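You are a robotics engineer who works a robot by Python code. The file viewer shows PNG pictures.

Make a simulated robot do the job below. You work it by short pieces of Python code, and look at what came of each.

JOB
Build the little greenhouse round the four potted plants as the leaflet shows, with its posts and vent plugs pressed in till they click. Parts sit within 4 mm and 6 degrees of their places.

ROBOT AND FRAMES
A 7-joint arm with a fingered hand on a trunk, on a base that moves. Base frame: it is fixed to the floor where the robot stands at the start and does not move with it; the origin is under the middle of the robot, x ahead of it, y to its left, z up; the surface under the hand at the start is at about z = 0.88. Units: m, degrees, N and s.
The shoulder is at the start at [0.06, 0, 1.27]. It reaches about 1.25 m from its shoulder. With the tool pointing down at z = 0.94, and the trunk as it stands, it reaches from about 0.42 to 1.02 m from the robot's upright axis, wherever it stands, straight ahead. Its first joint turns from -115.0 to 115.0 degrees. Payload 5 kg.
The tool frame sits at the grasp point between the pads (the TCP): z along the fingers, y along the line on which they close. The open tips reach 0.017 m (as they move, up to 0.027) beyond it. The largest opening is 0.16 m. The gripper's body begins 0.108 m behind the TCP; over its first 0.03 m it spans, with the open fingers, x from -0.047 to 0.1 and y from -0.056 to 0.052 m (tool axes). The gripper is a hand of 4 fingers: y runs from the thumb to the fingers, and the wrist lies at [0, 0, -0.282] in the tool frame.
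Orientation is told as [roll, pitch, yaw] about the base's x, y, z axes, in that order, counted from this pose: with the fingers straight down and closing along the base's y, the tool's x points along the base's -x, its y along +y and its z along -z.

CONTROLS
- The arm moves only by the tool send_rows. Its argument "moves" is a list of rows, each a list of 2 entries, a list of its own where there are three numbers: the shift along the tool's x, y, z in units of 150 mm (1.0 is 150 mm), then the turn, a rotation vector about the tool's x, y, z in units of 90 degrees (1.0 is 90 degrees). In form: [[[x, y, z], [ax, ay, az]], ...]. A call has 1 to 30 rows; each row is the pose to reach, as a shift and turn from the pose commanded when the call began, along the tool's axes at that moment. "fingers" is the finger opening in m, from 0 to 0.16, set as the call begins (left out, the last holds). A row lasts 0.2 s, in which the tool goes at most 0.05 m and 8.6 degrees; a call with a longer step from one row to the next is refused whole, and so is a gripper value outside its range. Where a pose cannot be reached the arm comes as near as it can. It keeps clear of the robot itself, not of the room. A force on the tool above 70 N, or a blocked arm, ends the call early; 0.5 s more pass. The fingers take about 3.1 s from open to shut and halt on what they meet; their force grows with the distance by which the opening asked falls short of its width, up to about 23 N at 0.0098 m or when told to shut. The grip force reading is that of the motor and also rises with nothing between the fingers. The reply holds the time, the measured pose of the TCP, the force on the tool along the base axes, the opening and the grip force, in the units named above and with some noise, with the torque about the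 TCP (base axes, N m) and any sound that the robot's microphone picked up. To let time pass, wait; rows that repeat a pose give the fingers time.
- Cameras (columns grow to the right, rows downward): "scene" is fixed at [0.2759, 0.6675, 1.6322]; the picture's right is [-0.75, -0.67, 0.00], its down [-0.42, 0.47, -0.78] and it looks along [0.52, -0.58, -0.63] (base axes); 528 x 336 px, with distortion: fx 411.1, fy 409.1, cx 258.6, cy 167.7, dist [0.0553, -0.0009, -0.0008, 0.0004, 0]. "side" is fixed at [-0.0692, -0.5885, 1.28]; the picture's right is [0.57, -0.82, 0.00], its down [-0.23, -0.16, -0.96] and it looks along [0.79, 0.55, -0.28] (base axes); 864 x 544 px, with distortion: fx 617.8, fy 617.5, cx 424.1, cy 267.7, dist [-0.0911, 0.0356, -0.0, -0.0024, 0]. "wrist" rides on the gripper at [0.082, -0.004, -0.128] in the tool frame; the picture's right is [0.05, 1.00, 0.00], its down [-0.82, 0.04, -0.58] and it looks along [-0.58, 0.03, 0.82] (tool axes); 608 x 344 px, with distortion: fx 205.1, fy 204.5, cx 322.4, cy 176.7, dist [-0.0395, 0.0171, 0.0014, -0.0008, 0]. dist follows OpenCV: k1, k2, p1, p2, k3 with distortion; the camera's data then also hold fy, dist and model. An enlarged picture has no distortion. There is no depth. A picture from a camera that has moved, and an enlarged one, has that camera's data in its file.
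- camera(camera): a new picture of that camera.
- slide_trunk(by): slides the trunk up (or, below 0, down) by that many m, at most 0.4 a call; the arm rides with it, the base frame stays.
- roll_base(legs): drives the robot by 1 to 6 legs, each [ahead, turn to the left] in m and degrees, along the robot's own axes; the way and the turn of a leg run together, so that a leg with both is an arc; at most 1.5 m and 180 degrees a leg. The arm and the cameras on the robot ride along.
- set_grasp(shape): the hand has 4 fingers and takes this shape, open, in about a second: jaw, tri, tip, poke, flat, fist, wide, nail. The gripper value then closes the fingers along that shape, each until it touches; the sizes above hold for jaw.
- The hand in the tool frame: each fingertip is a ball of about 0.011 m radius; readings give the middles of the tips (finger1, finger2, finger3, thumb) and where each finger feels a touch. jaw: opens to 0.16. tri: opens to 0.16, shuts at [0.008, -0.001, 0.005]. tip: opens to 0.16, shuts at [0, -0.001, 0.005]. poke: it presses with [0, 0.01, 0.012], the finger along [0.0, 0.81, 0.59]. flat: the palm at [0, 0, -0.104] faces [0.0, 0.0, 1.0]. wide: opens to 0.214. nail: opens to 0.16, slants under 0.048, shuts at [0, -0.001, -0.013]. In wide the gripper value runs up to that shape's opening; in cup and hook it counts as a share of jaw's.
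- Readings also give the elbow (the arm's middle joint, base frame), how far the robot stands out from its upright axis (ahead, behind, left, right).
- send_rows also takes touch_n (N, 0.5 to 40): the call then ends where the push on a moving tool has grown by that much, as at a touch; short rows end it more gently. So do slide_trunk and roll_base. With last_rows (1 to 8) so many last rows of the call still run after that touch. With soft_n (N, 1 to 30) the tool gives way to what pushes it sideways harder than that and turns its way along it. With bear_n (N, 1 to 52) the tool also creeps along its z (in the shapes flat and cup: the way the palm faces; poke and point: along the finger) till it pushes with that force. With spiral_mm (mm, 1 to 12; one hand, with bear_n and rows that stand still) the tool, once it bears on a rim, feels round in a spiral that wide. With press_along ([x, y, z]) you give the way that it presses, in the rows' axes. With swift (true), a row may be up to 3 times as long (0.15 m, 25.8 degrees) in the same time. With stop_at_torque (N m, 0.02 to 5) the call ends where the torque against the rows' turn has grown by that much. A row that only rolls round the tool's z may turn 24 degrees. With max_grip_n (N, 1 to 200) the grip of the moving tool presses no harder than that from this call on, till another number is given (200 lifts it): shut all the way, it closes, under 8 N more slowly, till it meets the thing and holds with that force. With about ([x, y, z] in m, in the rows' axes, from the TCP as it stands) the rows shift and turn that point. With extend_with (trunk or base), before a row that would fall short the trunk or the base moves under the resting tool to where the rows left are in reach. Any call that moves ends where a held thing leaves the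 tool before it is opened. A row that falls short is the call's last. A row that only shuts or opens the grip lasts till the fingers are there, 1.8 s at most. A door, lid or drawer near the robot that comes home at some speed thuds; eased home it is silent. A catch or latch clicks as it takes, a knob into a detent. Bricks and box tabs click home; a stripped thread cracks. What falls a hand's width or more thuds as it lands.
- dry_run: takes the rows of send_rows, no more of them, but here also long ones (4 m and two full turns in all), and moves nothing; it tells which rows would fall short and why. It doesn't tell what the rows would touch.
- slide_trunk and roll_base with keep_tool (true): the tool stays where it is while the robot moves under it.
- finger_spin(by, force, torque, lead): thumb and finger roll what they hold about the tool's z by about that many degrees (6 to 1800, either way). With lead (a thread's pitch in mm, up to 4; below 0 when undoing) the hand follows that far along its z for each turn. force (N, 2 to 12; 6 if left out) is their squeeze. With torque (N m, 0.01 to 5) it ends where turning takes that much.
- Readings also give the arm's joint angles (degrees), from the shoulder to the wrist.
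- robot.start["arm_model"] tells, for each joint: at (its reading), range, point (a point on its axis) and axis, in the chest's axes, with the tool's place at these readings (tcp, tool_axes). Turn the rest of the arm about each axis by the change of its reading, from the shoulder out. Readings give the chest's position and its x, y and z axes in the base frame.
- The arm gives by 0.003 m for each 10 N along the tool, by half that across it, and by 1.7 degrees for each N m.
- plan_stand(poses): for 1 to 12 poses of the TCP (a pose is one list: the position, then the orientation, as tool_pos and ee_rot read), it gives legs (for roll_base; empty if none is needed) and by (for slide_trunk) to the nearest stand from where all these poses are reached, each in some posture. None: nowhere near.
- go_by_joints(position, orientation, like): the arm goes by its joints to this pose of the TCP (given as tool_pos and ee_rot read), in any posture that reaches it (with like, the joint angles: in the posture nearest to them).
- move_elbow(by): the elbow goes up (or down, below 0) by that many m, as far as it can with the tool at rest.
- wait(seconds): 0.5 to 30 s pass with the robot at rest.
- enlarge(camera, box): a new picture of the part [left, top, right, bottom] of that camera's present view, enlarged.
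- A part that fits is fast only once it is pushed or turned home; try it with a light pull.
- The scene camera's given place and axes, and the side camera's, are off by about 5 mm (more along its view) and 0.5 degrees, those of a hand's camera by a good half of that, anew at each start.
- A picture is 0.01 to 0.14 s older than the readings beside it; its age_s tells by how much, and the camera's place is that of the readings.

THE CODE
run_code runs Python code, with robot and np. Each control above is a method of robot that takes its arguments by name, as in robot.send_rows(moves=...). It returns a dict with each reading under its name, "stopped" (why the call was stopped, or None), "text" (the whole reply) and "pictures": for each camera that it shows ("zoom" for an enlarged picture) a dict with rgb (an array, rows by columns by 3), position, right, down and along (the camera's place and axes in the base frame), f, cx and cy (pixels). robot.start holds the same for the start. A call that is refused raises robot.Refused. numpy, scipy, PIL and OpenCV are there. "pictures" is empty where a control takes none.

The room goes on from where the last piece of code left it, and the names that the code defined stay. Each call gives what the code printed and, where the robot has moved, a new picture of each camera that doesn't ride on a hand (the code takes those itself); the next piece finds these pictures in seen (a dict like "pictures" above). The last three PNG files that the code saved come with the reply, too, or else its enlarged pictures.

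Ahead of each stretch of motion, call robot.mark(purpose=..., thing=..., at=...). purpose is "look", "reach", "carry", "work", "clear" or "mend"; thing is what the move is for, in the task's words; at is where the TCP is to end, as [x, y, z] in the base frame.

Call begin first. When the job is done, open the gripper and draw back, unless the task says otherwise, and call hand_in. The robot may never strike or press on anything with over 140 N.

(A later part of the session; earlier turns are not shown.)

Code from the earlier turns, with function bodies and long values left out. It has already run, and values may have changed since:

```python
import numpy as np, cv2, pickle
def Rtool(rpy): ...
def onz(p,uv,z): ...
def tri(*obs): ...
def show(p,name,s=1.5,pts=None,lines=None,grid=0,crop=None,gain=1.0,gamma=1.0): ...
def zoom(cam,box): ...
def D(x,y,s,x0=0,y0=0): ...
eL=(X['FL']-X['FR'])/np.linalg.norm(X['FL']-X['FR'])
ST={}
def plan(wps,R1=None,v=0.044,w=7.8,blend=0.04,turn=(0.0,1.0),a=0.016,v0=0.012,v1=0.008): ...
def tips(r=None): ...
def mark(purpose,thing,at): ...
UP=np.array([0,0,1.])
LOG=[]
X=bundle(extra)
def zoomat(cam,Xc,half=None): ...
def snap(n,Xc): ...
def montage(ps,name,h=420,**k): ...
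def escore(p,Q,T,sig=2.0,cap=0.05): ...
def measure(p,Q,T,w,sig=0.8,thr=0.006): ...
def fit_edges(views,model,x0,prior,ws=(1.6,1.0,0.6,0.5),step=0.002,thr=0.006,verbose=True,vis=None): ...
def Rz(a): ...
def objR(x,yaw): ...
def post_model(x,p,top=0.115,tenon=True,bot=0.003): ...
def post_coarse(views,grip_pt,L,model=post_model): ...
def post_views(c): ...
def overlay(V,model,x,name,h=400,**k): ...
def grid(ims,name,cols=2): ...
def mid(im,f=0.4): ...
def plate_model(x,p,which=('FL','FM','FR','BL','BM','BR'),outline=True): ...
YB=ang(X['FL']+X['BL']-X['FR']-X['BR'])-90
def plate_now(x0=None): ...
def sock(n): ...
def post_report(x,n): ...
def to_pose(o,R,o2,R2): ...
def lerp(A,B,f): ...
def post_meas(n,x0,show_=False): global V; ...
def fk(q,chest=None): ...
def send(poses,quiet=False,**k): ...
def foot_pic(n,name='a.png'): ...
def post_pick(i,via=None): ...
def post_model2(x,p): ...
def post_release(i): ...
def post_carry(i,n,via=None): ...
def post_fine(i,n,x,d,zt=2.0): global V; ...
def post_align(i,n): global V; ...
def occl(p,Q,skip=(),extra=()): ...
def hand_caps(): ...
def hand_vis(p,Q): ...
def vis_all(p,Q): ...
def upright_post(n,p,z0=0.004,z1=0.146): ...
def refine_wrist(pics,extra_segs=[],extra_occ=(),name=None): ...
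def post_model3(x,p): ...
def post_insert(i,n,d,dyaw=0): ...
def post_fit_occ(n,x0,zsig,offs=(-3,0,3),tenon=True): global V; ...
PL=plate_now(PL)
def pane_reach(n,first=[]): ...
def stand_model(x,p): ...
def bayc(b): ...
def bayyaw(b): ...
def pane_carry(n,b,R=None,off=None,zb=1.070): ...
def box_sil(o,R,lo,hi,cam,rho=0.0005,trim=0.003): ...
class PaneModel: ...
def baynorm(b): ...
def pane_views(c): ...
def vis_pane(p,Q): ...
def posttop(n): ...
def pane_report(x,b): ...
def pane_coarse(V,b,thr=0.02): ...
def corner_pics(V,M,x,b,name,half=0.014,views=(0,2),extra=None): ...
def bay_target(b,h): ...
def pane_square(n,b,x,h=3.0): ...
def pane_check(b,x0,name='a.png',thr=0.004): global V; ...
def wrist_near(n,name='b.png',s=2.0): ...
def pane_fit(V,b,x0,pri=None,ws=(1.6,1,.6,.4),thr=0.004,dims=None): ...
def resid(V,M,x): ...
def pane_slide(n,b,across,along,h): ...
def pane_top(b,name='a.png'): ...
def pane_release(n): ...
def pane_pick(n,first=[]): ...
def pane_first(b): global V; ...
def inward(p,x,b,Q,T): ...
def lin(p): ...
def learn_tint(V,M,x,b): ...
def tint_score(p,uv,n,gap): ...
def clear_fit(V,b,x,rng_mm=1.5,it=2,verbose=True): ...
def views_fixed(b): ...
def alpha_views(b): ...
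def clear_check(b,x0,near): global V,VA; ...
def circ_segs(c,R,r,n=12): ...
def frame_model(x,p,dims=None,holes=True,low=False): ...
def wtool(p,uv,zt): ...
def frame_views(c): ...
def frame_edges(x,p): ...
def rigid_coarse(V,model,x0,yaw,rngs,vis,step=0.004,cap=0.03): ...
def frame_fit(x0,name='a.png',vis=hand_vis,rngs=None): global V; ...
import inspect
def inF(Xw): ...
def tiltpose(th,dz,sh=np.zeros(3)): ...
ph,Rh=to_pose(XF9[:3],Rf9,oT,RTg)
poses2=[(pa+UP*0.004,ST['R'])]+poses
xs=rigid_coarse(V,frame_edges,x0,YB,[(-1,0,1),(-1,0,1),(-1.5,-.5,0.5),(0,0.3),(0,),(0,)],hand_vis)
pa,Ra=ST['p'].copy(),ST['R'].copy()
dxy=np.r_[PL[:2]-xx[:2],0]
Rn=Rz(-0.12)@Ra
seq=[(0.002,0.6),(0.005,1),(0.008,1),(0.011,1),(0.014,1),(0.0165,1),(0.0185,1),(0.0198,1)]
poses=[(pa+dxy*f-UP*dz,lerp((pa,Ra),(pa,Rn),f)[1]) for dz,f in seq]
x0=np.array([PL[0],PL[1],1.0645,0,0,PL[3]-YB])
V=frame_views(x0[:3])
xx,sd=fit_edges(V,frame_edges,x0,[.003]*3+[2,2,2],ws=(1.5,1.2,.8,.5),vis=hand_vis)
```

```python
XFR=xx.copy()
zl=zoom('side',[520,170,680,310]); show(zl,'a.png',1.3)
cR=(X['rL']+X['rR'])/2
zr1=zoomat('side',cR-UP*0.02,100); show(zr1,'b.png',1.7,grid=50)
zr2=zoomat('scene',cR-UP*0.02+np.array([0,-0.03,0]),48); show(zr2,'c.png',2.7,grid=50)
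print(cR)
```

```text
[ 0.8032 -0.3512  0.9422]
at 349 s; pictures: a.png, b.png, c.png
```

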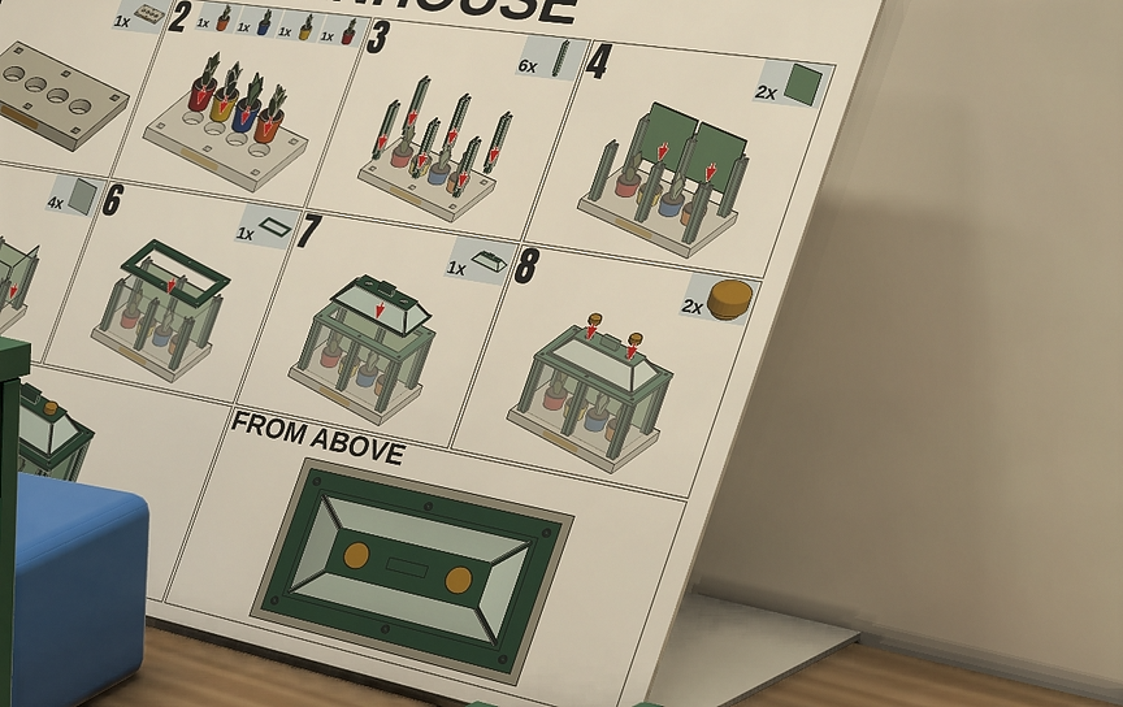

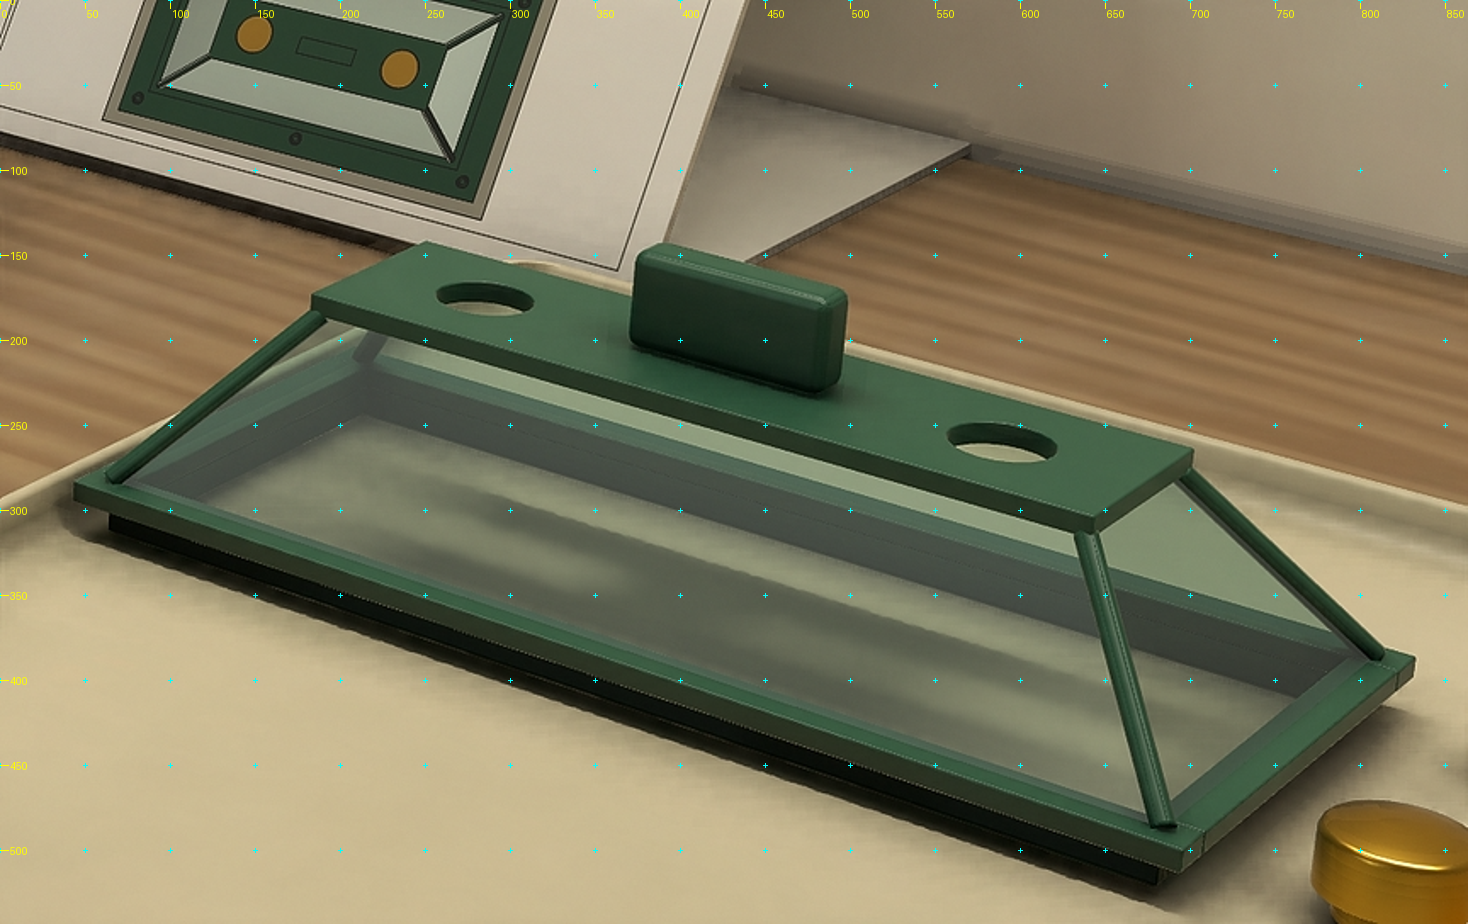

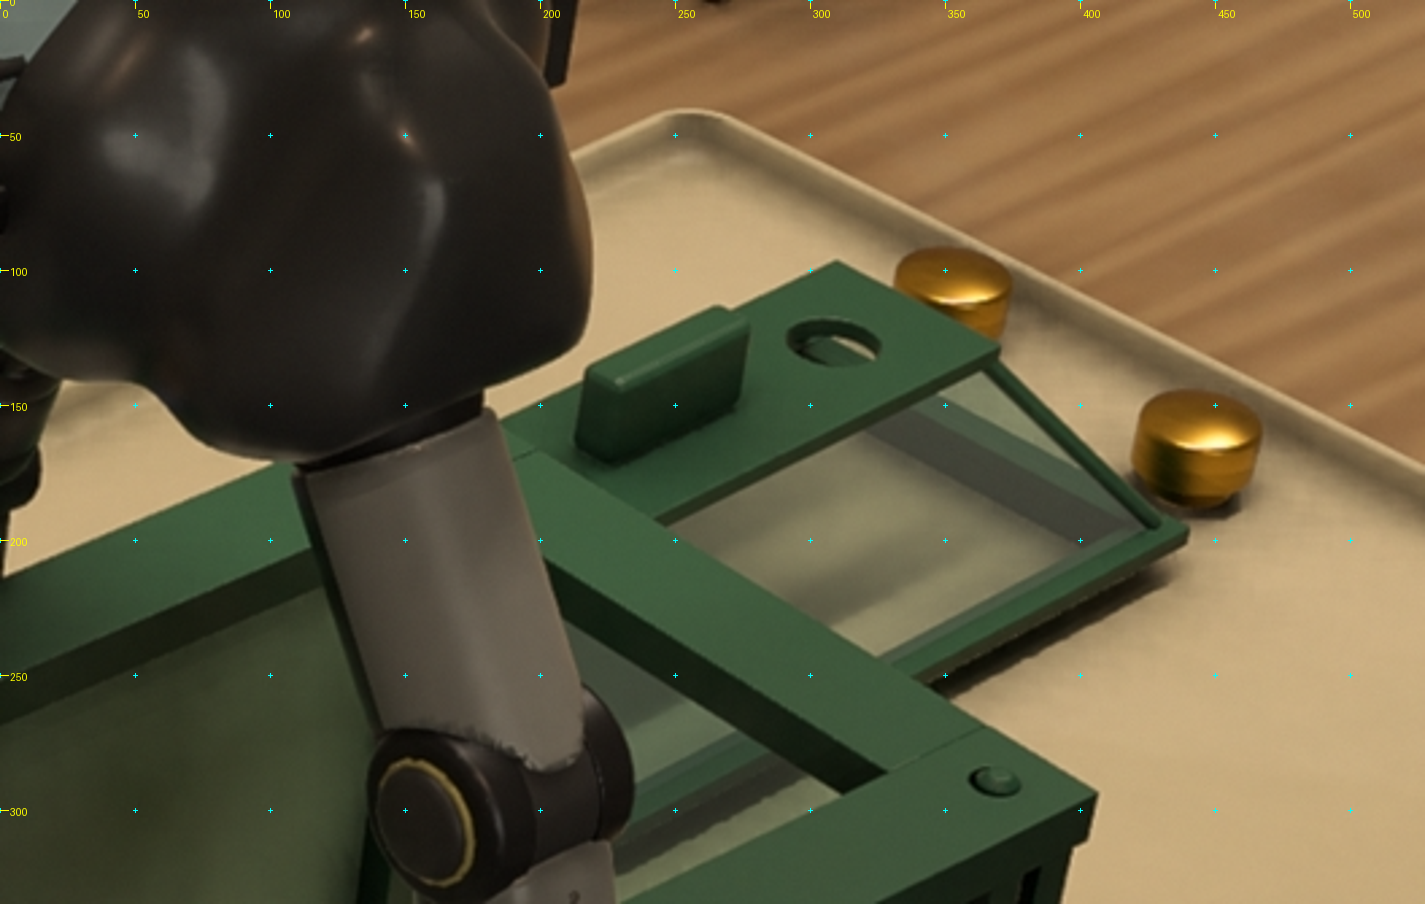

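```python
A_=lambda x_,y_: D(x_,y_,1.7); B2=lambda x_,y_: D(x_,y_,2.7)
def T2(a,b):
    o=tri((zr1,A_(*a)),(zr2,B2(*b))); return o
print(T2((1193,449),(836,260)),T2((1095,517),(1000,348)),T2((1184,851),(1189,527)))
Rr=Rz(-9.75)
def inR(Xw): return ((Rr.T@(np.array(Xw).reshape(3)-cR))*1000).round(1)
print('ridge',[inR(onz(zr1,A_(*q),0.9422)) for q in ((311,295),(427,241),(1193,449),(1095,517))])
print('eave',[inR(onz(zr1,A_(*q),0.8966)) for q in ((74,481),(1184,851),(1415,656))])
print('eave bottom',[inR(onz(zr1,A_(*q),0.8926)) for q in ((74,500),(1181,873),(1414,675))])
print('lip',[inR(onz(zr1,A_(*q),0.8845)) for q in ((109,529),(1155,884))])
print('handle',[inR(onz(zr1,A_(*q),0.9422)) for q in ((630,348),(820,398),(843,380))],[inR(onz(zr1,A_(*q),0.9642)) for q in ((640,255),(663,243),(828,300),(848,288))])
```

```text
(array([ 0.8123, -0.4401,  0.9422]), [0.07, 0.07]) (array([ 0.7659, -0.432 ,  0.9417]), [0.44, 0.44]) (array([ 0.7261, -0.462 ,  0.8971]), [0.04, 0.04])
ridge [array([-23.4,  87.1,  -0. ]), array([25.2, 87.1, -0. ]), array([ 24.1, -86.1,  -0. ]), array([-23.1, -86.2,  -0. ])]
eave [array([-55.2, 124.8, -45.6]), array([ -56.2, -122. ,  -45.6]), array([  60.2, -121.8,  -45.6])]
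eave bottom [array([-56.2, 123.9, -49.6]), array([ -57.2, -122.3,  -49.6]), array([  60. , -122.2,  -49.6])]
lip [array([-48.3, 119.4, -57.7]), array([ -49. , -115.1,  -57.7])]
handle [array([-3.7, 21.5, -0. ]), array([ -2.3, -20.3,  -0. ]), array([ 10.5, -19.1,  -0. ])] [array([-6.1, 19.9, 22. ]), array([ 4.1, 20.1, 22. ]), array([ -3.8, -20.6,  22. ]), array([  5.7, -20.3,  22. ])]
at 349 s; pictures: none, as the robot has not moved
```

```python
RD=np.array([0.0235,0.0868,0.058,0.1232,0.0455,0.0104,0.058])  # ridge a,b ; eave a,b ; eave depth ; hole r ; hole y
def roof_edges(x,p,dims=None,lip=False):
    a1,b1,a2,b2,h,hr,hy=RD if dims is None else dims
    R=objR(x,YB); o=x[:3]; S=[]; t=.004
    cam=R.T@(np.array(p['position'])-o)
    sx=np.sign(cam[0]); sy=np.sign(cam[1])
    for s in (-1,1):
        S+=[((s*a1,-b1+t,0),(s*a1,-0.035,0)),((s*a1,0.045,0),(s*a1,b1-t,0)),((-a1+t,s*b1,0),(a1-t,s*b1,0))]
    S+=[((sx*a1,-b1+.008,-.004),(sx*a1,b1-.008,-.004)),((-a1+.006,sy*b1,-.004),(a1-.006,sy*b1,-.004))]
    for dz in (h,h+.004):
        S+=[((sx*a2,-b2+t,-dz),(sx*a2,b2-t,-dz)),((-a2+t,sy*b2,-dz),(a2-t,sy*b2,-dz))]
    S=[(o+R@np.array(A),o+R@np.array(B)) for A,B in S]
    for s in (-1,1): S+=circ_segs(o+R@np.array([0,s*hy,0]),R,hr)
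    return S
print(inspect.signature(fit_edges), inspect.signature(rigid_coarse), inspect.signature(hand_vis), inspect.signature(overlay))
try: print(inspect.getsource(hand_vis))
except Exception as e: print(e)
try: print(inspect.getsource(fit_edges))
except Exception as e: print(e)
def vis_roof(p,P):
    m=np.asarray(hand_vis(p,P)).copy()
    if p['position'][1]>0.5:
        m&=(np.asarray(P)[:,1]<-0.37)
    return m
xr=np.r_[cR+np.array([0.0006,0.0005,0]),0,0,-9.8-YB]
Vr=[zr1,zr2]
try:
    xr,sd=fit_edges(Vr,roof_edges,xr,[.003]*3+[.1,.1,2],ws=(1.5,1.2,.8,.5),vis=vis_roof)
    m2=lambda x,p: roof_edges(x[:6],p,x[6:])
    xd,sd=fit_edges(Vr,m2,np.r_[xr,RD],[.003]*3+[.05,.05,2]+[.002]*7,ws=(1.2,.8,.5),vis=vis_roof)
    print(xd.round(5), xd[5]+YB)
    grid(overlay(Vr,m2,xd,'',h=600,gamma=0.8),'a.png')
except Exception as e:
    import traceback; traceback.print_exc()
```

```text
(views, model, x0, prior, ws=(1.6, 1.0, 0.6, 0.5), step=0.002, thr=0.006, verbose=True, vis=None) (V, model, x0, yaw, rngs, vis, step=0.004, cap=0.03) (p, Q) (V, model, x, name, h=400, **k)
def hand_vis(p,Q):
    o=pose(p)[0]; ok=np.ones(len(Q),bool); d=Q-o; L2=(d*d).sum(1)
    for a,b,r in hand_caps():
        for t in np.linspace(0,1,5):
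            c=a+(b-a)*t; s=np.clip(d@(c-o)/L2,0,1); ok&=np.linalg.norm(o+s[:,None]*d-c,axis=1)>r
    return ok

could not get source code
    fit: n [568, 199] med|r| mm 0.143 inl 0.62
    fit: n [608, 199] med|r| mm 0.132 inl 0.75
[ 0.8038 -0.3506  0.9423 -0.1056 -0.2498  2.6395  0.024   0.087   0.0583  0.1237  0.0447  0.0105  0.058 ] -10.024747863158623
at 349 s; pictures: a.png
```

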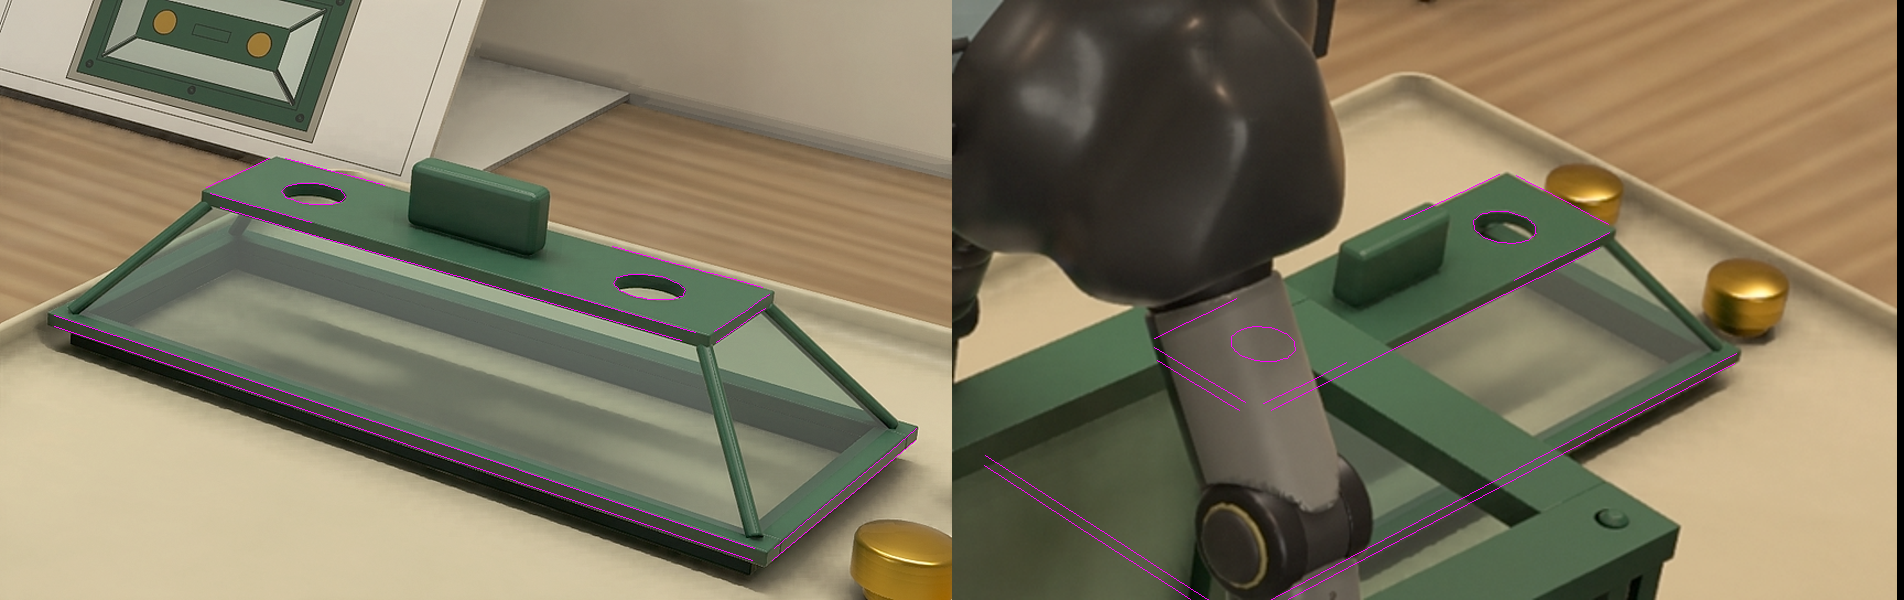

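```python
RD=np.array([0.024,0.087,0.058,0.123,0.0447,0.0105,0.058,0.005,0.005,0.0515,0.1165,0.0577])
def roof_edges(x,p,dims=None,lip=False):
    a1,b1,a2,b2,h,hr,hy,t1,t2,a3,b3,h3=RD if dims is None else dims
    R=objR(x,YB); o=x[:3]; S=[]; t=.004
    cam=R.T@(np.array(p['position'])-o)
    sx=np.sign(cam[0]); sy=np.sign(cam[1])
    for s in (-1,1):
        S+=[((s*a1,-b1+t,0),(s*a1,-0.045 if s>0 else 0,0)),((s*a1,0.05 if s>0 else 0,0),(s*a1,b1-t,0)),((-a1+t,s*b1,0),(a1-t,s*b1,0))]
    S+=[((sx*a1,-b1+.008,-t1),(sx*a1,b1-.008,-t1)),((-a1+.006,sy*b1,-t1),(a1-.006,sy*b1,-t1))]
    for dz in (h,h+t2):
        S+=[((sx*a2,-b2+t,-dz),(sx*a2,b2-t,-dz)),((-a2+t,sy*b2,-dz),(a2-t,sy*b2,-dz))]
    if lip and p['position'][1]<0: S+=[((sx*a3,-b3+t,-h3),(sx*a3,b3-t,-h3))]
    S=[(o+R@np.array(A),o+R@np.array(B)) for A,B in S]
    for s in (-1,1): S+=circ_segs(o+R@np.array([0,s*hy,0]),R,hr)
    return S
m2=lambda x,p: roof_edges(x[:6],p,x[6:],lip=True)
xr=xd[:6].copy(); xr[3:5]=0
xd,sd=fit_edges(Vr,m2,np.r_[xr,RD],[.003]*3+[.01,.01,2]+[.002]*11+[.00002],ws=(1.2,.8,.5),vis=vis_roof)
print((xd*1000).round(1), xd[5]+YB)
grid(overlay(Vr[:1],m2,xd,'',h=900,gamma=0.8),'a.png')
```

```text
fit: n [754, 205] med|r| mm 0.056 inl 0.99
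[ 803.8 -350.7  942.4    4.8   -5.7 2720.7   24.    86.8   58.4  123.1   44.8   10.5   58.     4.4    4.7   50.2  116.5   57.7] -9.94352576323691
at 349 s; pictures: none, as the robot has not moved
```

```python
RD=xd[6:].copy(); XR0=xd[:6].copy()
seenS={}
for e in LOG:
    d=e[0]; seenS.setdefault(d.get('shape'),[]).append(d)
for k,v in seenS.items():
    print(k,len(v))
    if k not in ('jaw','wide'):
        for d in v[:14]: print('   ',d['t'],d['ee_rot'],d['grip_width'],d['grasp_force'],d.get('fingertips'),d.get('touch'))
for d in seenS['jaw'][:12]: print('   ',d['t'],d['ee_rot'],d['grip_width'],d['grasp_force'],d.get('fingertips'),d.get('touch'))
print([k for k in robot.start.keys()])
print(robot.start['text'][:1500])
```

```text
Traceback (most recent call last):
  File "code112", line 4, in <module>
    d=e[0]; seenS.setdefault(d.get('shape'),[]).append(d)
      ~^^^
KeyError: 0
at 349 s; pictures: none, as the robot has not moved
```

```python
seenS={}
for e in LOG:
    d=e if isinstance(e,dict) else e[0]; seenS.setdefault(d.get('shape'),[]).append(d)
for k,v in seenS.items():
    print(k,len(v))
    if k not in ('jaw','wide'):
        for d in v[:14]: print('   ',d['t'],d['ee_rot'],d['grip_width'],d['grasp_force'],d.get('fingertips'),d.get('touch'))
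for d in seenS['jaw'][:12]: print('   ',d['t'],d['ee_rot'],d['grip_width'],d['grasp_force'],d.get('fingertips'),d.get('touch'))
print([k for k in robot.start.keys()])
print(robot.start['text'][:1500])
```

```text
jaw 65
tip 51
    57.5 [0.0, 0.1, -102.7] 0.1588 0.1 [[0.03, 0.1212, -0.012], [0.0006, 0.0877, 0.007], [-0.0306, 0.1183, -0.0098], [-0.0001, -0.0898, 0.0051]] None
    60.6 [0.1, 0.0, -100.2] 0.045 0.1 [[0.0298, 0.1257, -0.015], [0.0005, 0.0334, 0.0062], [-0.0297, 0.1214, -0.0133], [0.0002, -0.0348, 0.0037]] None
    61.7 [0.1, 0.1, -100.2] 0.045 0.2 [[0.0298, 0.1257, -0.015], [0.0005, 0.0334, 0.0062], [-0.0297, 0.1214, -0.0133], [0.0002, -0.0348, 0.0037]] None
    63.3 [0.2, 0.1, -100.2] 0.0171 19.3 [[0.0295, 0.1077, -0.0027], [0.0002, 0.0126, 0.0042], [-0.0294, 0.1097, -0.0024], [0.001, -0.018, 0.0017]] [None, [0.0006, 0.0062, 0.0044], None, [0.0005, -0.0097, 0.0009]]
    66.7 [0.0, 0.0, -103.0] 0.0155 17.1 [[0.0301, 0.094, 0.0034], [0.0002, 0.0126, 0.0042], [-0.03, 0.0945, 0.0038], [0.0001, -0.0176, 0.0034]] [None, [-0.0008, 0.0068, 0.003], None, [0.0001, -0.0091, 0.0011]]
    67.7 [0.2, -1.8, -104.8] 0.0155 17.0 [[0.0301, 0.094, 0.0034], [0.0002, 0.0126, 0.0042], [-0.03, 0.0945, 0.0038], [0.0001, -0.0176, 0.0034]] [None, [-0.0004, 0.0056, 0.0038], None, [0.0002, -0.009, 0.0006]]
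    68.2 [0.3, -1.8, -104.8] 0.0155 17.1 [[0.0301, 0.094, 0.0034], [0.0002, 0.0126, 0.0042], [-0.03, 0.0945, 0.0038], [0.0001, -0.0176, 0.0034]] [None, [0.0005, 0.0057, 0.0047], None, [0.0002, -0.0094, 0.0005]]
    71.1 [0.3, -1.8, -104.8] 0.0155 17.1 [[0.0301, 0.094, 0.0034], [0.0002, 0.0126, 0.0042], [-0.03, 0.0945, 0.0038], [0.0001, -0.0176, 0.0034]] [None, [-0.0007, 0.0061, 0.0036], None, [-0.0002, -0.0089, 0.0012]]
    73.3 [0.4, -1.9, -104.9] 0.0163 19.1 [[0.0301, 0.094, 0.0034], [0.0002, 0.0126, 0.0042], [-0.03, 0.0945, 0.0038], [-0.0003, -0.0168, 0.002]] [None, [-0.0004, 0.0053, 0.0041], None, [-0.0001, -0.0081, 0.0004]]
    74.8 [0.3, -1.8, -104.9] 0.0138 14.3 [[0.0301, 0.094, 0.0034], [-0.0003, 0.0141, 0.005], [-0.03, 0.0945, 0.0038], [0.0001, -0.0177, 0.0025]] [None, [0.0002, 0.0056, 0.0044], None, [0.0007, -0.0087, 0.002]]
    77.1 [0.3, -1.8, -104.9] 0.0452 0.0 [[0.0296, 0.1247, -0.0148], [-0.0009, 0.032, 0.0058], [-0.0301, 0.1248, -0.0146], [-0.001, -0.0361, 0.0041]] None
    80.3 [-0.1, 0.0, -100.2] 0.0452 0.1 [[0.0296, 0.1247, -0.0148], [-0.0009, 0.032, 0.0058], [-0.0301, 0.1248, -0.0146], [-0.001, -0.0361, 0.0041]] None
    81.8 [-0.1, 0.0, -100.2] 0.0148 17.5 [[0.0304, 0.1132, -0.0056], [-0.0007, 0.0129, 0.0032], [-0.0299, 0.1127, -0.0067], [-0.0003, -0.0188, 0.0024]] [None, [0.0, 0.0046, 0.0059], None, [0.0005, -0.0095, 0.0017]]
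    85.0 [0.0, -0.1, -102.7] 0.0133 13.0 [[0.03, 0.0946, 0.0041], [0.0004, 0.0128, 0.0052], [-0.0297, 0.0944, 0.0038], [0.0003, -0.0176, 0.0033]] [None, [-0.0003, 0.0058, 0.0044], None, [0.0, -0.0094, 0.0015]]
wide 22
    3.1 [0.0, 0.0, -59.9] 0.0745 0.1 [[0.0302, 0.0479, 0.0056], [-0.0003, 0.0474, 0.0061], [-0.0308, 0.0477, 0.0059], [-0.0002, -0.0499, 0.0037]] None
    4.7 [0.0, 0.0, -59.9] 0.075 0.2 [[0.0302, 0.0479, 0.0056], [-0.0003, 0.0474, 0.0061], [-0.0308, 0.0477, 0.0059], [-0.0002, -0.0499, 0.0037]] None
    6.2 [0.0, -0.1, -59.9] 0.0436 6.1 [[0.0297, 0.0283, 0.0045], [-0.0004, 0.0376, 0.0071], [-0.0301, 0.0281, 0.0047], [0.0, -0.0316, 0.003]] [None, [0.0012, 0.0297, 0.0058], None, [-0.0009, -0.0207, 0.0037]]
    10.1 [-0.2, 0.2, -102.6] 0.0456 1.7 [[0.0299, 0.0319, 0.0066], [0.0006, 0.0347, 0.0067], [-0.0296, 0.032, 0.0056], [-0.0002, -0.036, 0.0037]] [None, [0.0009, 0.0263, 0.0058], None, [-0.0021, -0.0247, 0.0042]]
    12.8 [0.5, 0.2, -103.0] 0.0456 2.2 [[0.0299, 0.0319, 0.0066], [-0.0002, 0.0352, 0.0061], [-0.0296, 0.032, 0.0056], [-0.0002, -0.036, 0.0037]] [None, [0.0003, 0.0258, 0.0064], None, [-0.0007, -0.025, 0.0034]]
    15.8 [0.5, 0.2, -103.0] 0.0747 0.0 [[0.0295, 0.0474, 0.0063], [-0.0008, 0.0478, 0.0073], [-0.0309, 0.0478, 0.0062], [0.0001, -0.0501, 0.004]] None
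    18.5 [-0.1, -0.1, -100.1] 0.0747 0.1 [[0.0295, 0.0474, 0.0063], [-0.0008, 0.0478, 0.0073], [-0.0309, 0.0478, 0.0062], [0.0001, -0.0501, 0.004]] None
    20.0 [-0.1, -0.1, -100.1] 0.0747 0.1 [[0.0295, 0.0474, 0.0063], [-0.0008, 0.0478, 0.0073], [-0.0309, 0.0478, 0.0062], [0.0001, -0.0501, 0.004]] None
    21.8 [-0.1, -0.1, -100.1] 0.0441 5.1 [[0.0293, 0.0287, 0.0052], [-0.0001, 0.0362, 0.0068], [-0.0301, 0.0285, 0.0045], [0.0001, -0.0331, 0.0028]] [None, [-0.0012, 0.0292, 0.0056], None, [-0.0017, -0.0223, 0.004]]
    24.9 [0.5, 0.2, -102.9] 0.0451 3.3 [[0.03, 0.0333, 0.0054], [-0.0003, 0.0356, 0.0062], [-0.0303, 0.0327, 0.0062], [0.0009, -0.0345, 0.0042]] [None, [-0.0014, 0.0278, 0.006], None, [-0.0021, -0.0234, 0.004]]
    27.0 [0.5, 0.5, -102.7] 0.0453 3.3 [[0.03, 0.0333, 0.0054], [-0.0003, 0.0356, 0.0062], [-0.0303, 0.0327, 0.0062], [0.0009, -0.0345, 0.0042]] [None, [-0.0013, 0.0271, 0.0062], None, [-0.0022, -0.0243, 0.0036]]
    30.0 [0.5, 0.5, -102.7] 0.0742 0.0 [[0.0304, 0.0476, 0.0056], [-0.0003, 0.0483, 0.0067], [-0.0299, 0.0487, 0.006], [-0.0005, -0.05, 0.004]] None
['stopped', 'text', 't', 'tool_pos', 'ee_rot', 'ft_force', 'moment', 'grip_width', 'grasp_force', 'shape', 'fingertips', 'joint angles', 'elbow', 'trunk travel left (down, up)', 'robot x, y, heading', 'stands out', 'chest position', 'chest axes', 'pictures', 'arm_model']
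t: 0.0
tool_pos: [0.5889, -0.2469, 1.1629]
ee_rot: [0.0, 0.0, -0.1]
ft_force: [0.8, -0.2, 0.6]
moment: [0.02, -0.01, 0.01]
grip_width: 0.1601
grasp_force: 0.1
shape: jaw
fingertips: [[0.0295, 0.0902, 0.0071], [0.0001, 0.0899, 0.0068], [-0.0306, 0.0895, 0.0064], [0.0, -0.092, 0.0032]]
joint angles: [47.1, 22.3, 26.8, 112.0, -13.1, 48.6, -103.3]
elbow: [0.2268, -0.1518, 1.7195]
trunk travel left (down, up): [-0.625, 0.365]
robot x, y, heading: [-0.0011, 0.0028, 0.1]
stands out: [0.651, 0.31, 0.35, 0.355]
chest position: [0.0004, 0.0008, 1.2707]
chest axes: [[1.0, 0.0, -0.0001], [0.0, 1.0, 0.0], [0.0001, 0.0, 1.0]]
at 349 s; pictures: none, as the robot has not moved
```

```python
snap('roof2',np.r_[XR0[:3]]) if False else None
YR=YB+XR0[5]
RGr=Rtool([5,0,YR-90])
cm=np.array([0,-0.0012,0.0047])
pH=XR0[:3]+UP*(0.0145+0.001)
pG=pH-RGr@cm
pa=ST['p'].copy()
mark('clear','top frame',pa+UP*0.030)
r=send([(pa,ST['R']),(pa+UP*0.001,ST['R'])]+plan([pa+UP*0.030],None,v0=0.008,v1=0.015),fingers=0.172)
pa=ST['p'].copy()
w1=pa+np.array([0.012,-0.045,0.012]); w2=np.array([pG[0]-0.012,pG[1]+0.06,1.095]); w3=pG+UP*0.06
poses=plan([w1,w2,w3,pG],RGr,v=0.042,blend=0.05,turn=(0.1,0.8),a=0.012,v0=0.012,v1=0.006)
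print(len(poses),[q[0].round(3).tolist() for q in poses])
mark('reach','roof',pG)
r=send(poses,fingers=0.034)
cR=XR0[:3]
z1=zoomat('side',cR+UP*0.01,72); z2=zoomat('scene',cR+UP*0.01,44)
grid(overlay([z1,z2],roof_edges,XR0,'',h=480,gamma=0.8),'a.png'); show(ST['w'],'c.png',2)
for t_ in tips(): print((Rz(YR).T@(t_-XR0[:3]-np.array([0.0005,0,0.001]))*1000).round(1))
```

```text
351.1 | [0.7007, -0.0012, 1.0945] | [1.1, 0.0, -102.8] | [-0.1, -0.7, 0.3] | [0.01, 0.01, -0.01] | 0.1715 | 0.1 | stop: None
    fingertips: [[0.0304, 0.096, 0.0033], [0.0, 0.0977, 0.0034], [-0.0306, 0.0959, 0.0015], [0.0, -0.0999, 0.0001]]
    cmd [ 0.6997 -0.001   1.0949] [   0.94   -0.03 -102.9 ] err [ 1.64 -0.16 -0.79  0.03 -0.19  0.12]
14 [[0.704, -0.018, 1.099], [0.712, -0.046, 1.103], [0.724, -0.084, 1.105], [0.737, -0.123, 1.103], [0.75, -0.163, 1.101], [0.763, -0.202, 1.099], [0.776, -0.241, 1.097], [0.788, -0.28, 1.089], [0.797, -0.313, 1.067], [0.801, -0.335, 1.038], [0.804, -0.346, 1.01], [0.804, -0.35, 0.988], [0.805, -0.351, 0.972], [0.805, -0.351, 0.963]]
354.3 | [0.8034, -0.3511, 0.9621] | [4.9, -0.1, -100.1] | [-0.9, -0.1, 0.0] | [-0.01, -0.03, 0.0] | 0.0353 | 0.1 | stop: None
    fingertips: [[0.0293, 0.0258, 0.0053], [0.0002, 0.0266, 0.0054], [-0.0294, 0.0261, 0.0067], [-0.0004, -0.0307, 0.0038]]
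    cmd [ 0.8046 -0.3508  0.9626] [  5.     0.   -99.94] err [-0.36 -0.21 -0.94 -0.07  0.16 -0.18]
[25.4 28.7 15.6]
[26.2 -0.4 15.6]
[ 25.7 -30.   14.4]
[-31.1  -0.9  12.3]
at 354 s; pictures: scene, side, a.png, c.png
```

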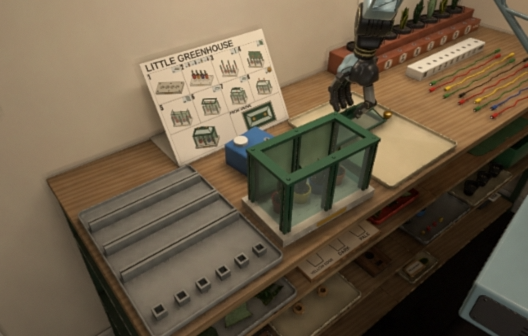

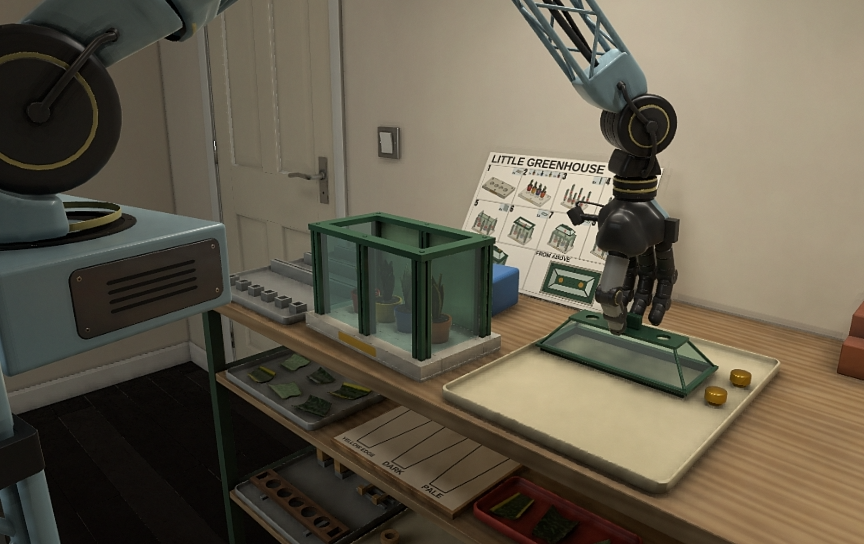

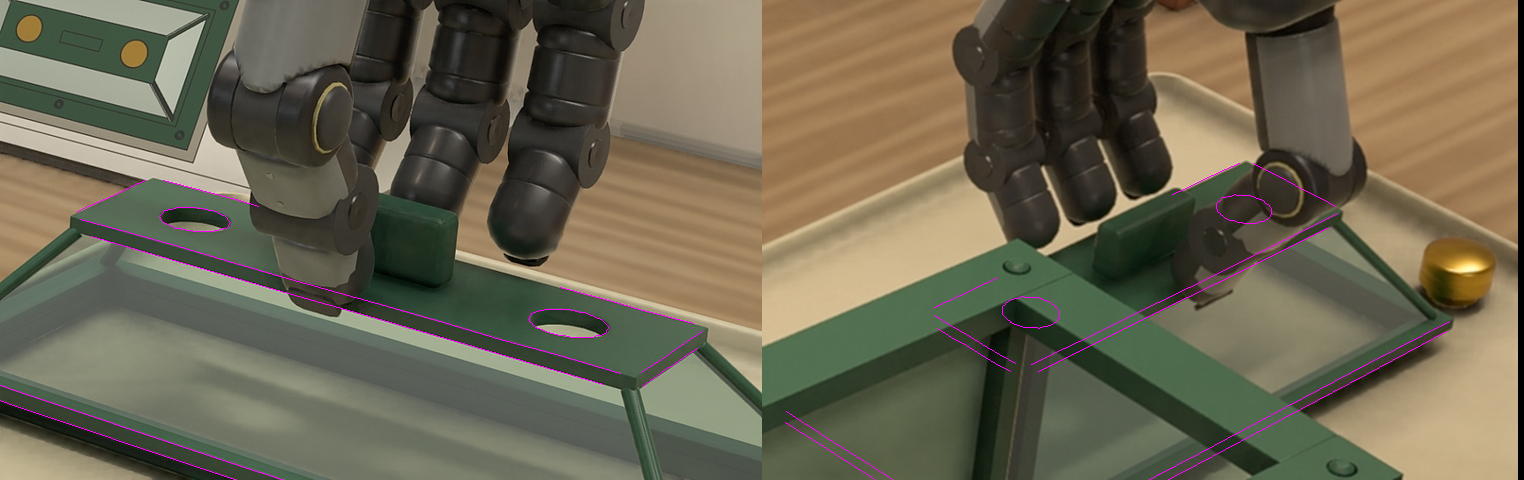

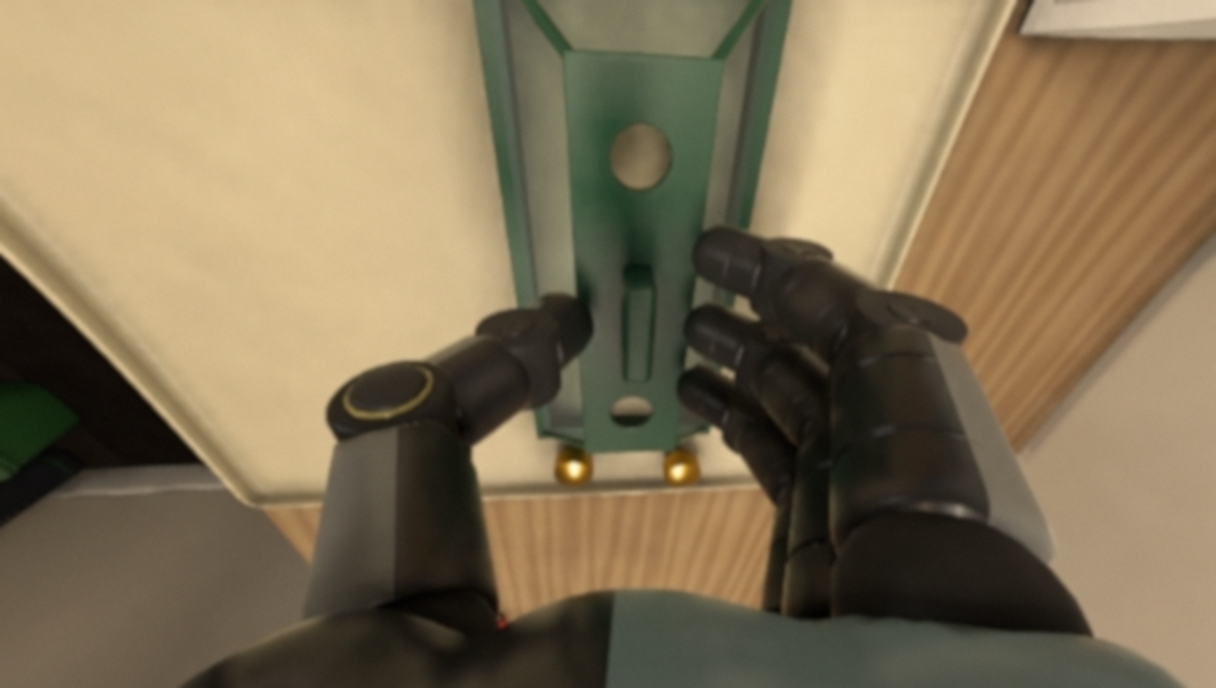

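```python
pa=ST['p'].copy(); exr=Rz(YR)[:,0]; eyr=Rz(YR)[:,1]
pg=pa+UP*0.002+exr*0.001+eyr*0.0003
mark('reach','roof',pg)
r=send([(pg,ST['R'])]*2,fingers=0.0,max_grip_n=15)
def roof_views(c): return [zoomat('side',c-UP*0.02,100),zoomat('scene',c-UP*0.02+eL*0.06,44),zoomat('scene',c-UP*0.02-eL*0.06,44)]
def vis_roof2(p,P):
    m=np.asarray(hand_vis(p,P)).copy()
    if p['position'][1]>0.5:
        P=np.asarray(P); o=np.array(p['position'])
        # hidden by the greenhouse box?
        Rp=Rz(PL[3]); a=(o-np.r_[PL[:2],0])@Rp; b=(P-np.r_[PL[:2],0])@Rp
        lo=np.array([-0.079,-0.144,0.88]); hi=np.array([0.079,0.144,1.0655]); d=b-a
        t1=(lo-a)/d; t2=(hi-a)/d; tn=np.minimum(t1,t2).max(1); tf=np.maximum(t1,t2).min(1)
        m&=~((tn<tf)&(tn<0.9995))
    return m
Vr=roof_views(XR0[:3])
xr,sd=fit_edges(Vr,roof_edges,XR0,[.003]*3+[2,2,2],ws=(2,1.5,1.2,.8,.5),vis=vis_roof2)
print((xr[:3]-XR0[:3])*1000,xr[3:]-XR0[3:])
grid(overlay([Vr[0],Vr[2]],roof_edges,xr,'',h=480,gamma=0.8),'a.png'); show(ST['w'],'c.png',2)
for t_ in tips(): print((objR(xr,YB).T@(t_-xr[:3]-np.array([0.0005,0,0.001]))*1000).round(1))
```

```text
355.3 | [0.8052, -0.3496, 0.9652] | [4.9, -0.1, -100.1] | [-0.2, 0.2, 0.1] | [-0.01, 0.01, 0.01] | 0.0174 | 0.0 | stop: None
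    fingertips: [[0.0298, 0.0192, 0.0057], [0.0001, 0.0162, 0.0053], [-0.0304, 0.0175, 0.0057], [-0.0002, -0.0226, 0.0051]]
    touch: [-, -, -, [0.0021, -0.0262, 0.0193]]
    cmd [ 0.8056 -0.3507  0.9646] [  5.     0.   -99.94] err [-0.53  0.8  -0.53 -0.08  0.11 -0.21]
    fit: n [632, 90, 124] med|r| mm 0.069 inl 0.95
[ 1.8665 -0.3187 -0.0636] [-0.0466 -0.115  -0.1068]
[18.5 31.  17.8]
[15.4  1.3 18. ]
[ 16.8 -29.2  17.7]
[-23.2   1.   15. ]
at 355 s; pictures: scene, side, a.png, c.png
```

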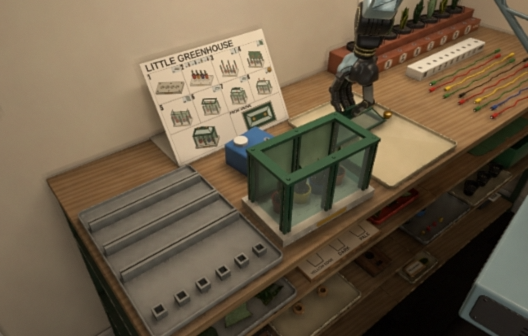

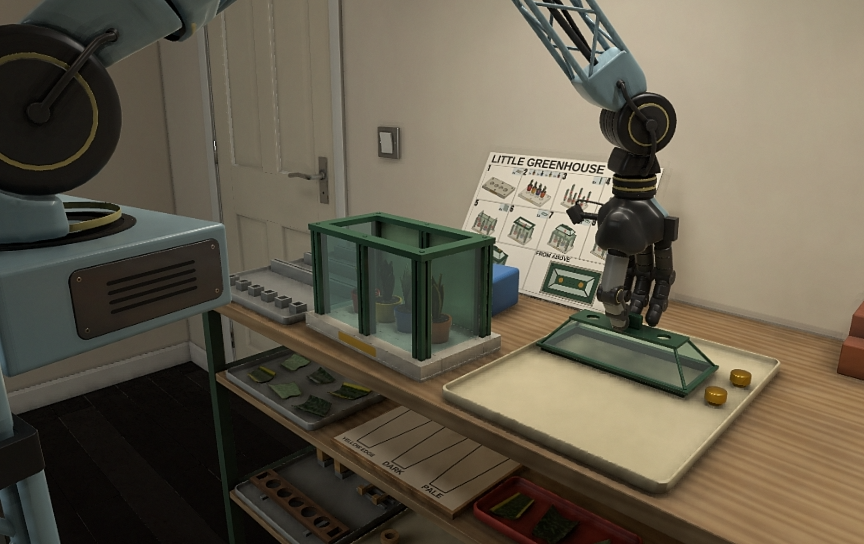

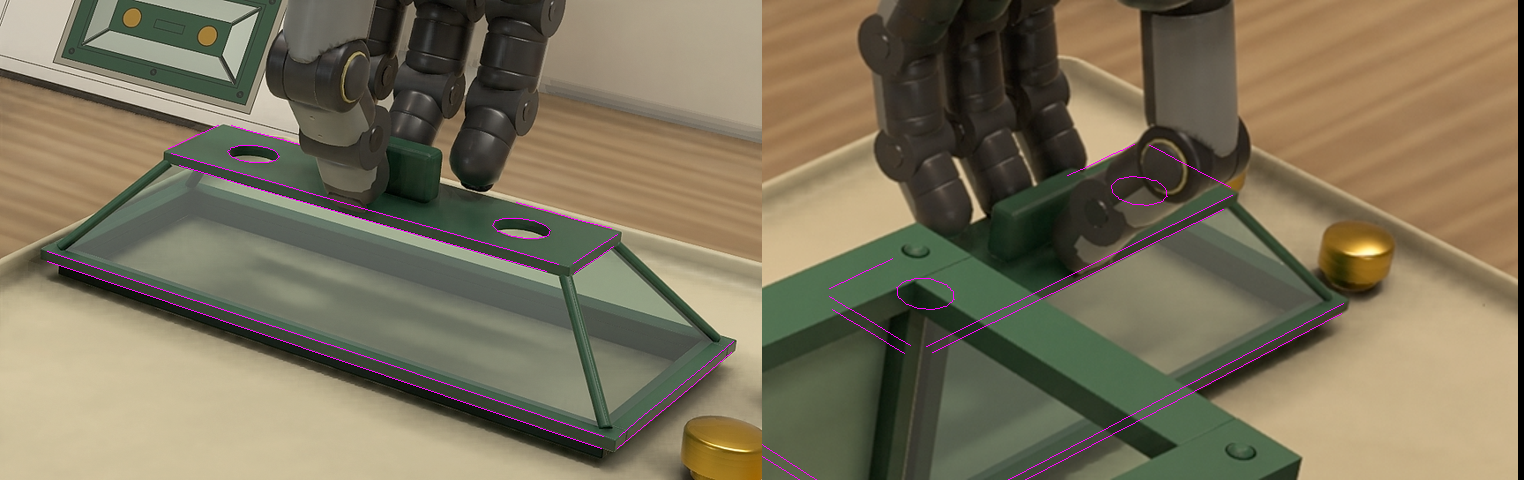

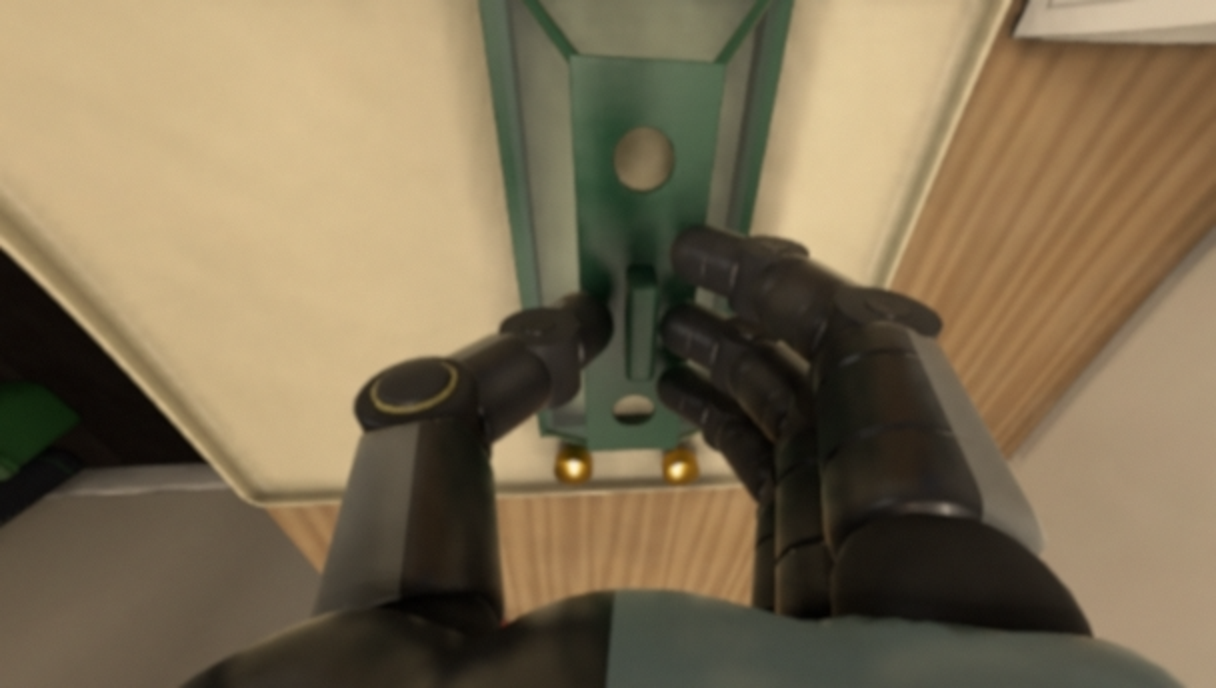

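```python
rr=robot.camera(camera='wrist'); print(rr['text'][:700])
z1=zoomat('side',XR0[:3]+UP*0.012,40); z2=zoomat('scene',XR0[:3]+UP*0.012,30)
montage([z1,z2],'a.png',h=480,gamma=0.7)
```

```text
taken
at 355 s; pictures: a.png
```

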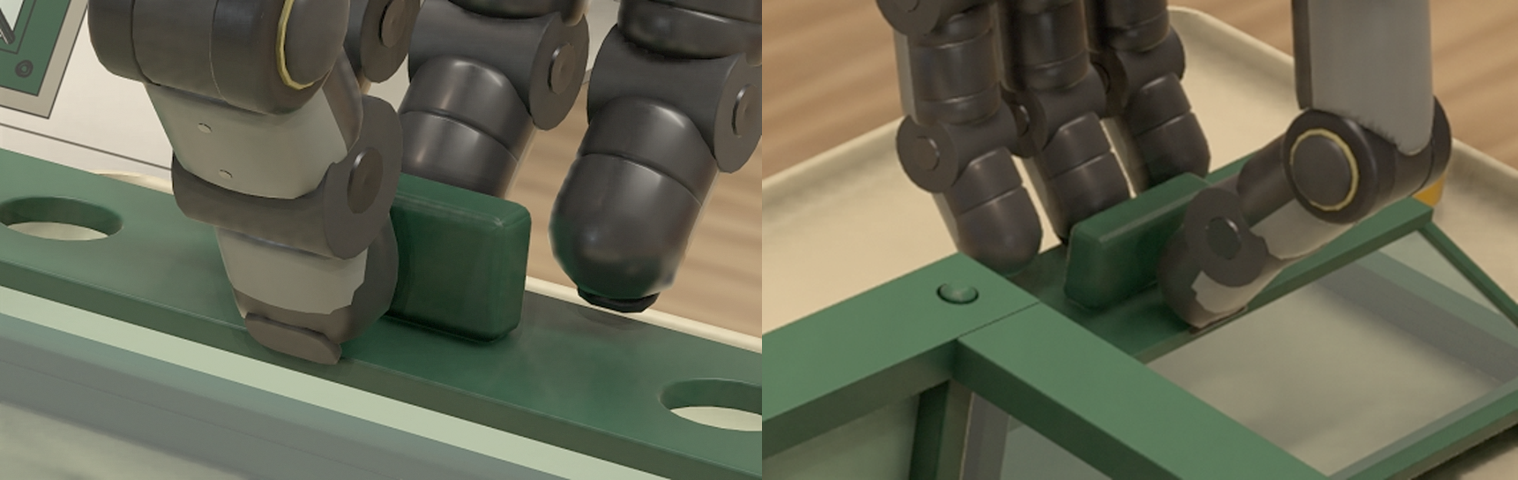

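```python
pa,Ra=ST['p'].copy(),ST['R'].copy()
cF=np.array([0,0.016,0.0055]); pF=pa+Ra@cF
Rn=Rtool([2.8,0,YR-90]); pn_=pF+exr*0.0018-eyr*0.0008-Rn@cF
mark('reach','roof',pn_)
r=send([(pn_,Rn)]*4,fingers=0.0,max_grip_n=15)
Vr=roof_views(XR0[:3])
xr,sd=fit_edges(Vr,roof_edges,xr,[.003]*3+[2,2,2],ws=(2,1.5,1.2,.8,.5),vis=vis_roof2)
print((xr[:3]-XR0[:3])*1000,xr[3:]-XR0[3:])
for t_ in tips(): print((objR(xr,YB).T@(t_-xr[:3]-np.array([0.0005,0,0.001]))*1000).round(1))
z1=zoomat('side',XR0[:3]+UP*0.012,40); z2=zoomat('scene',XR0[:3]+UP*0.012,30)
montage([z1,z2],'a.png',h=480,gamma=0.7); show(ST['w'],'c.png',2)
```

```text
356.7 | [0.8061, -0.3507, 0.9644] | [2.8, 0.0, -100.0] | [1.1, 0.6, -0.1] | [0.01, 0.0, -0.01] | 0.0099 | 10.9 | stop: None
    mean force: [-0.17, -0.3, 0.11]
    fingertips: [[0.0303, 0.0077, 0.0053], [0.0, 0.0118, 0.0048], [-0.0303, 0.0018, 0.0042], [-0.0002, -0.0186, 0.0014]]
    touch: [[0.0235, 0.0031, 0.0053], [0.0001, 0.0039, 0.0055], [-0.0204, 0.0032, 0.0046], [0.0006, -0.0079, 0.0028]]
    cmd [ 0.8074 -0.3518  0.9653] [  2.8    0.   -99.94] err [-0.61  0.31 -1.   -0.03 -0.04 -0.12]
    fit: n [642, 117, 150] med|r| mm 0.075 inl 0.94
[ 2.0245 -0.1143 -0.0244] [-0.0647 -0.1323  0.369 ]
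[ 8.  30.3 16.2]
[11.8 -0.  16.8]
[  1.6 -30.3  16.9]
[-18.7  -0.   18.8]
at 357 s; pictures: scene, side, a.png, c.png
```

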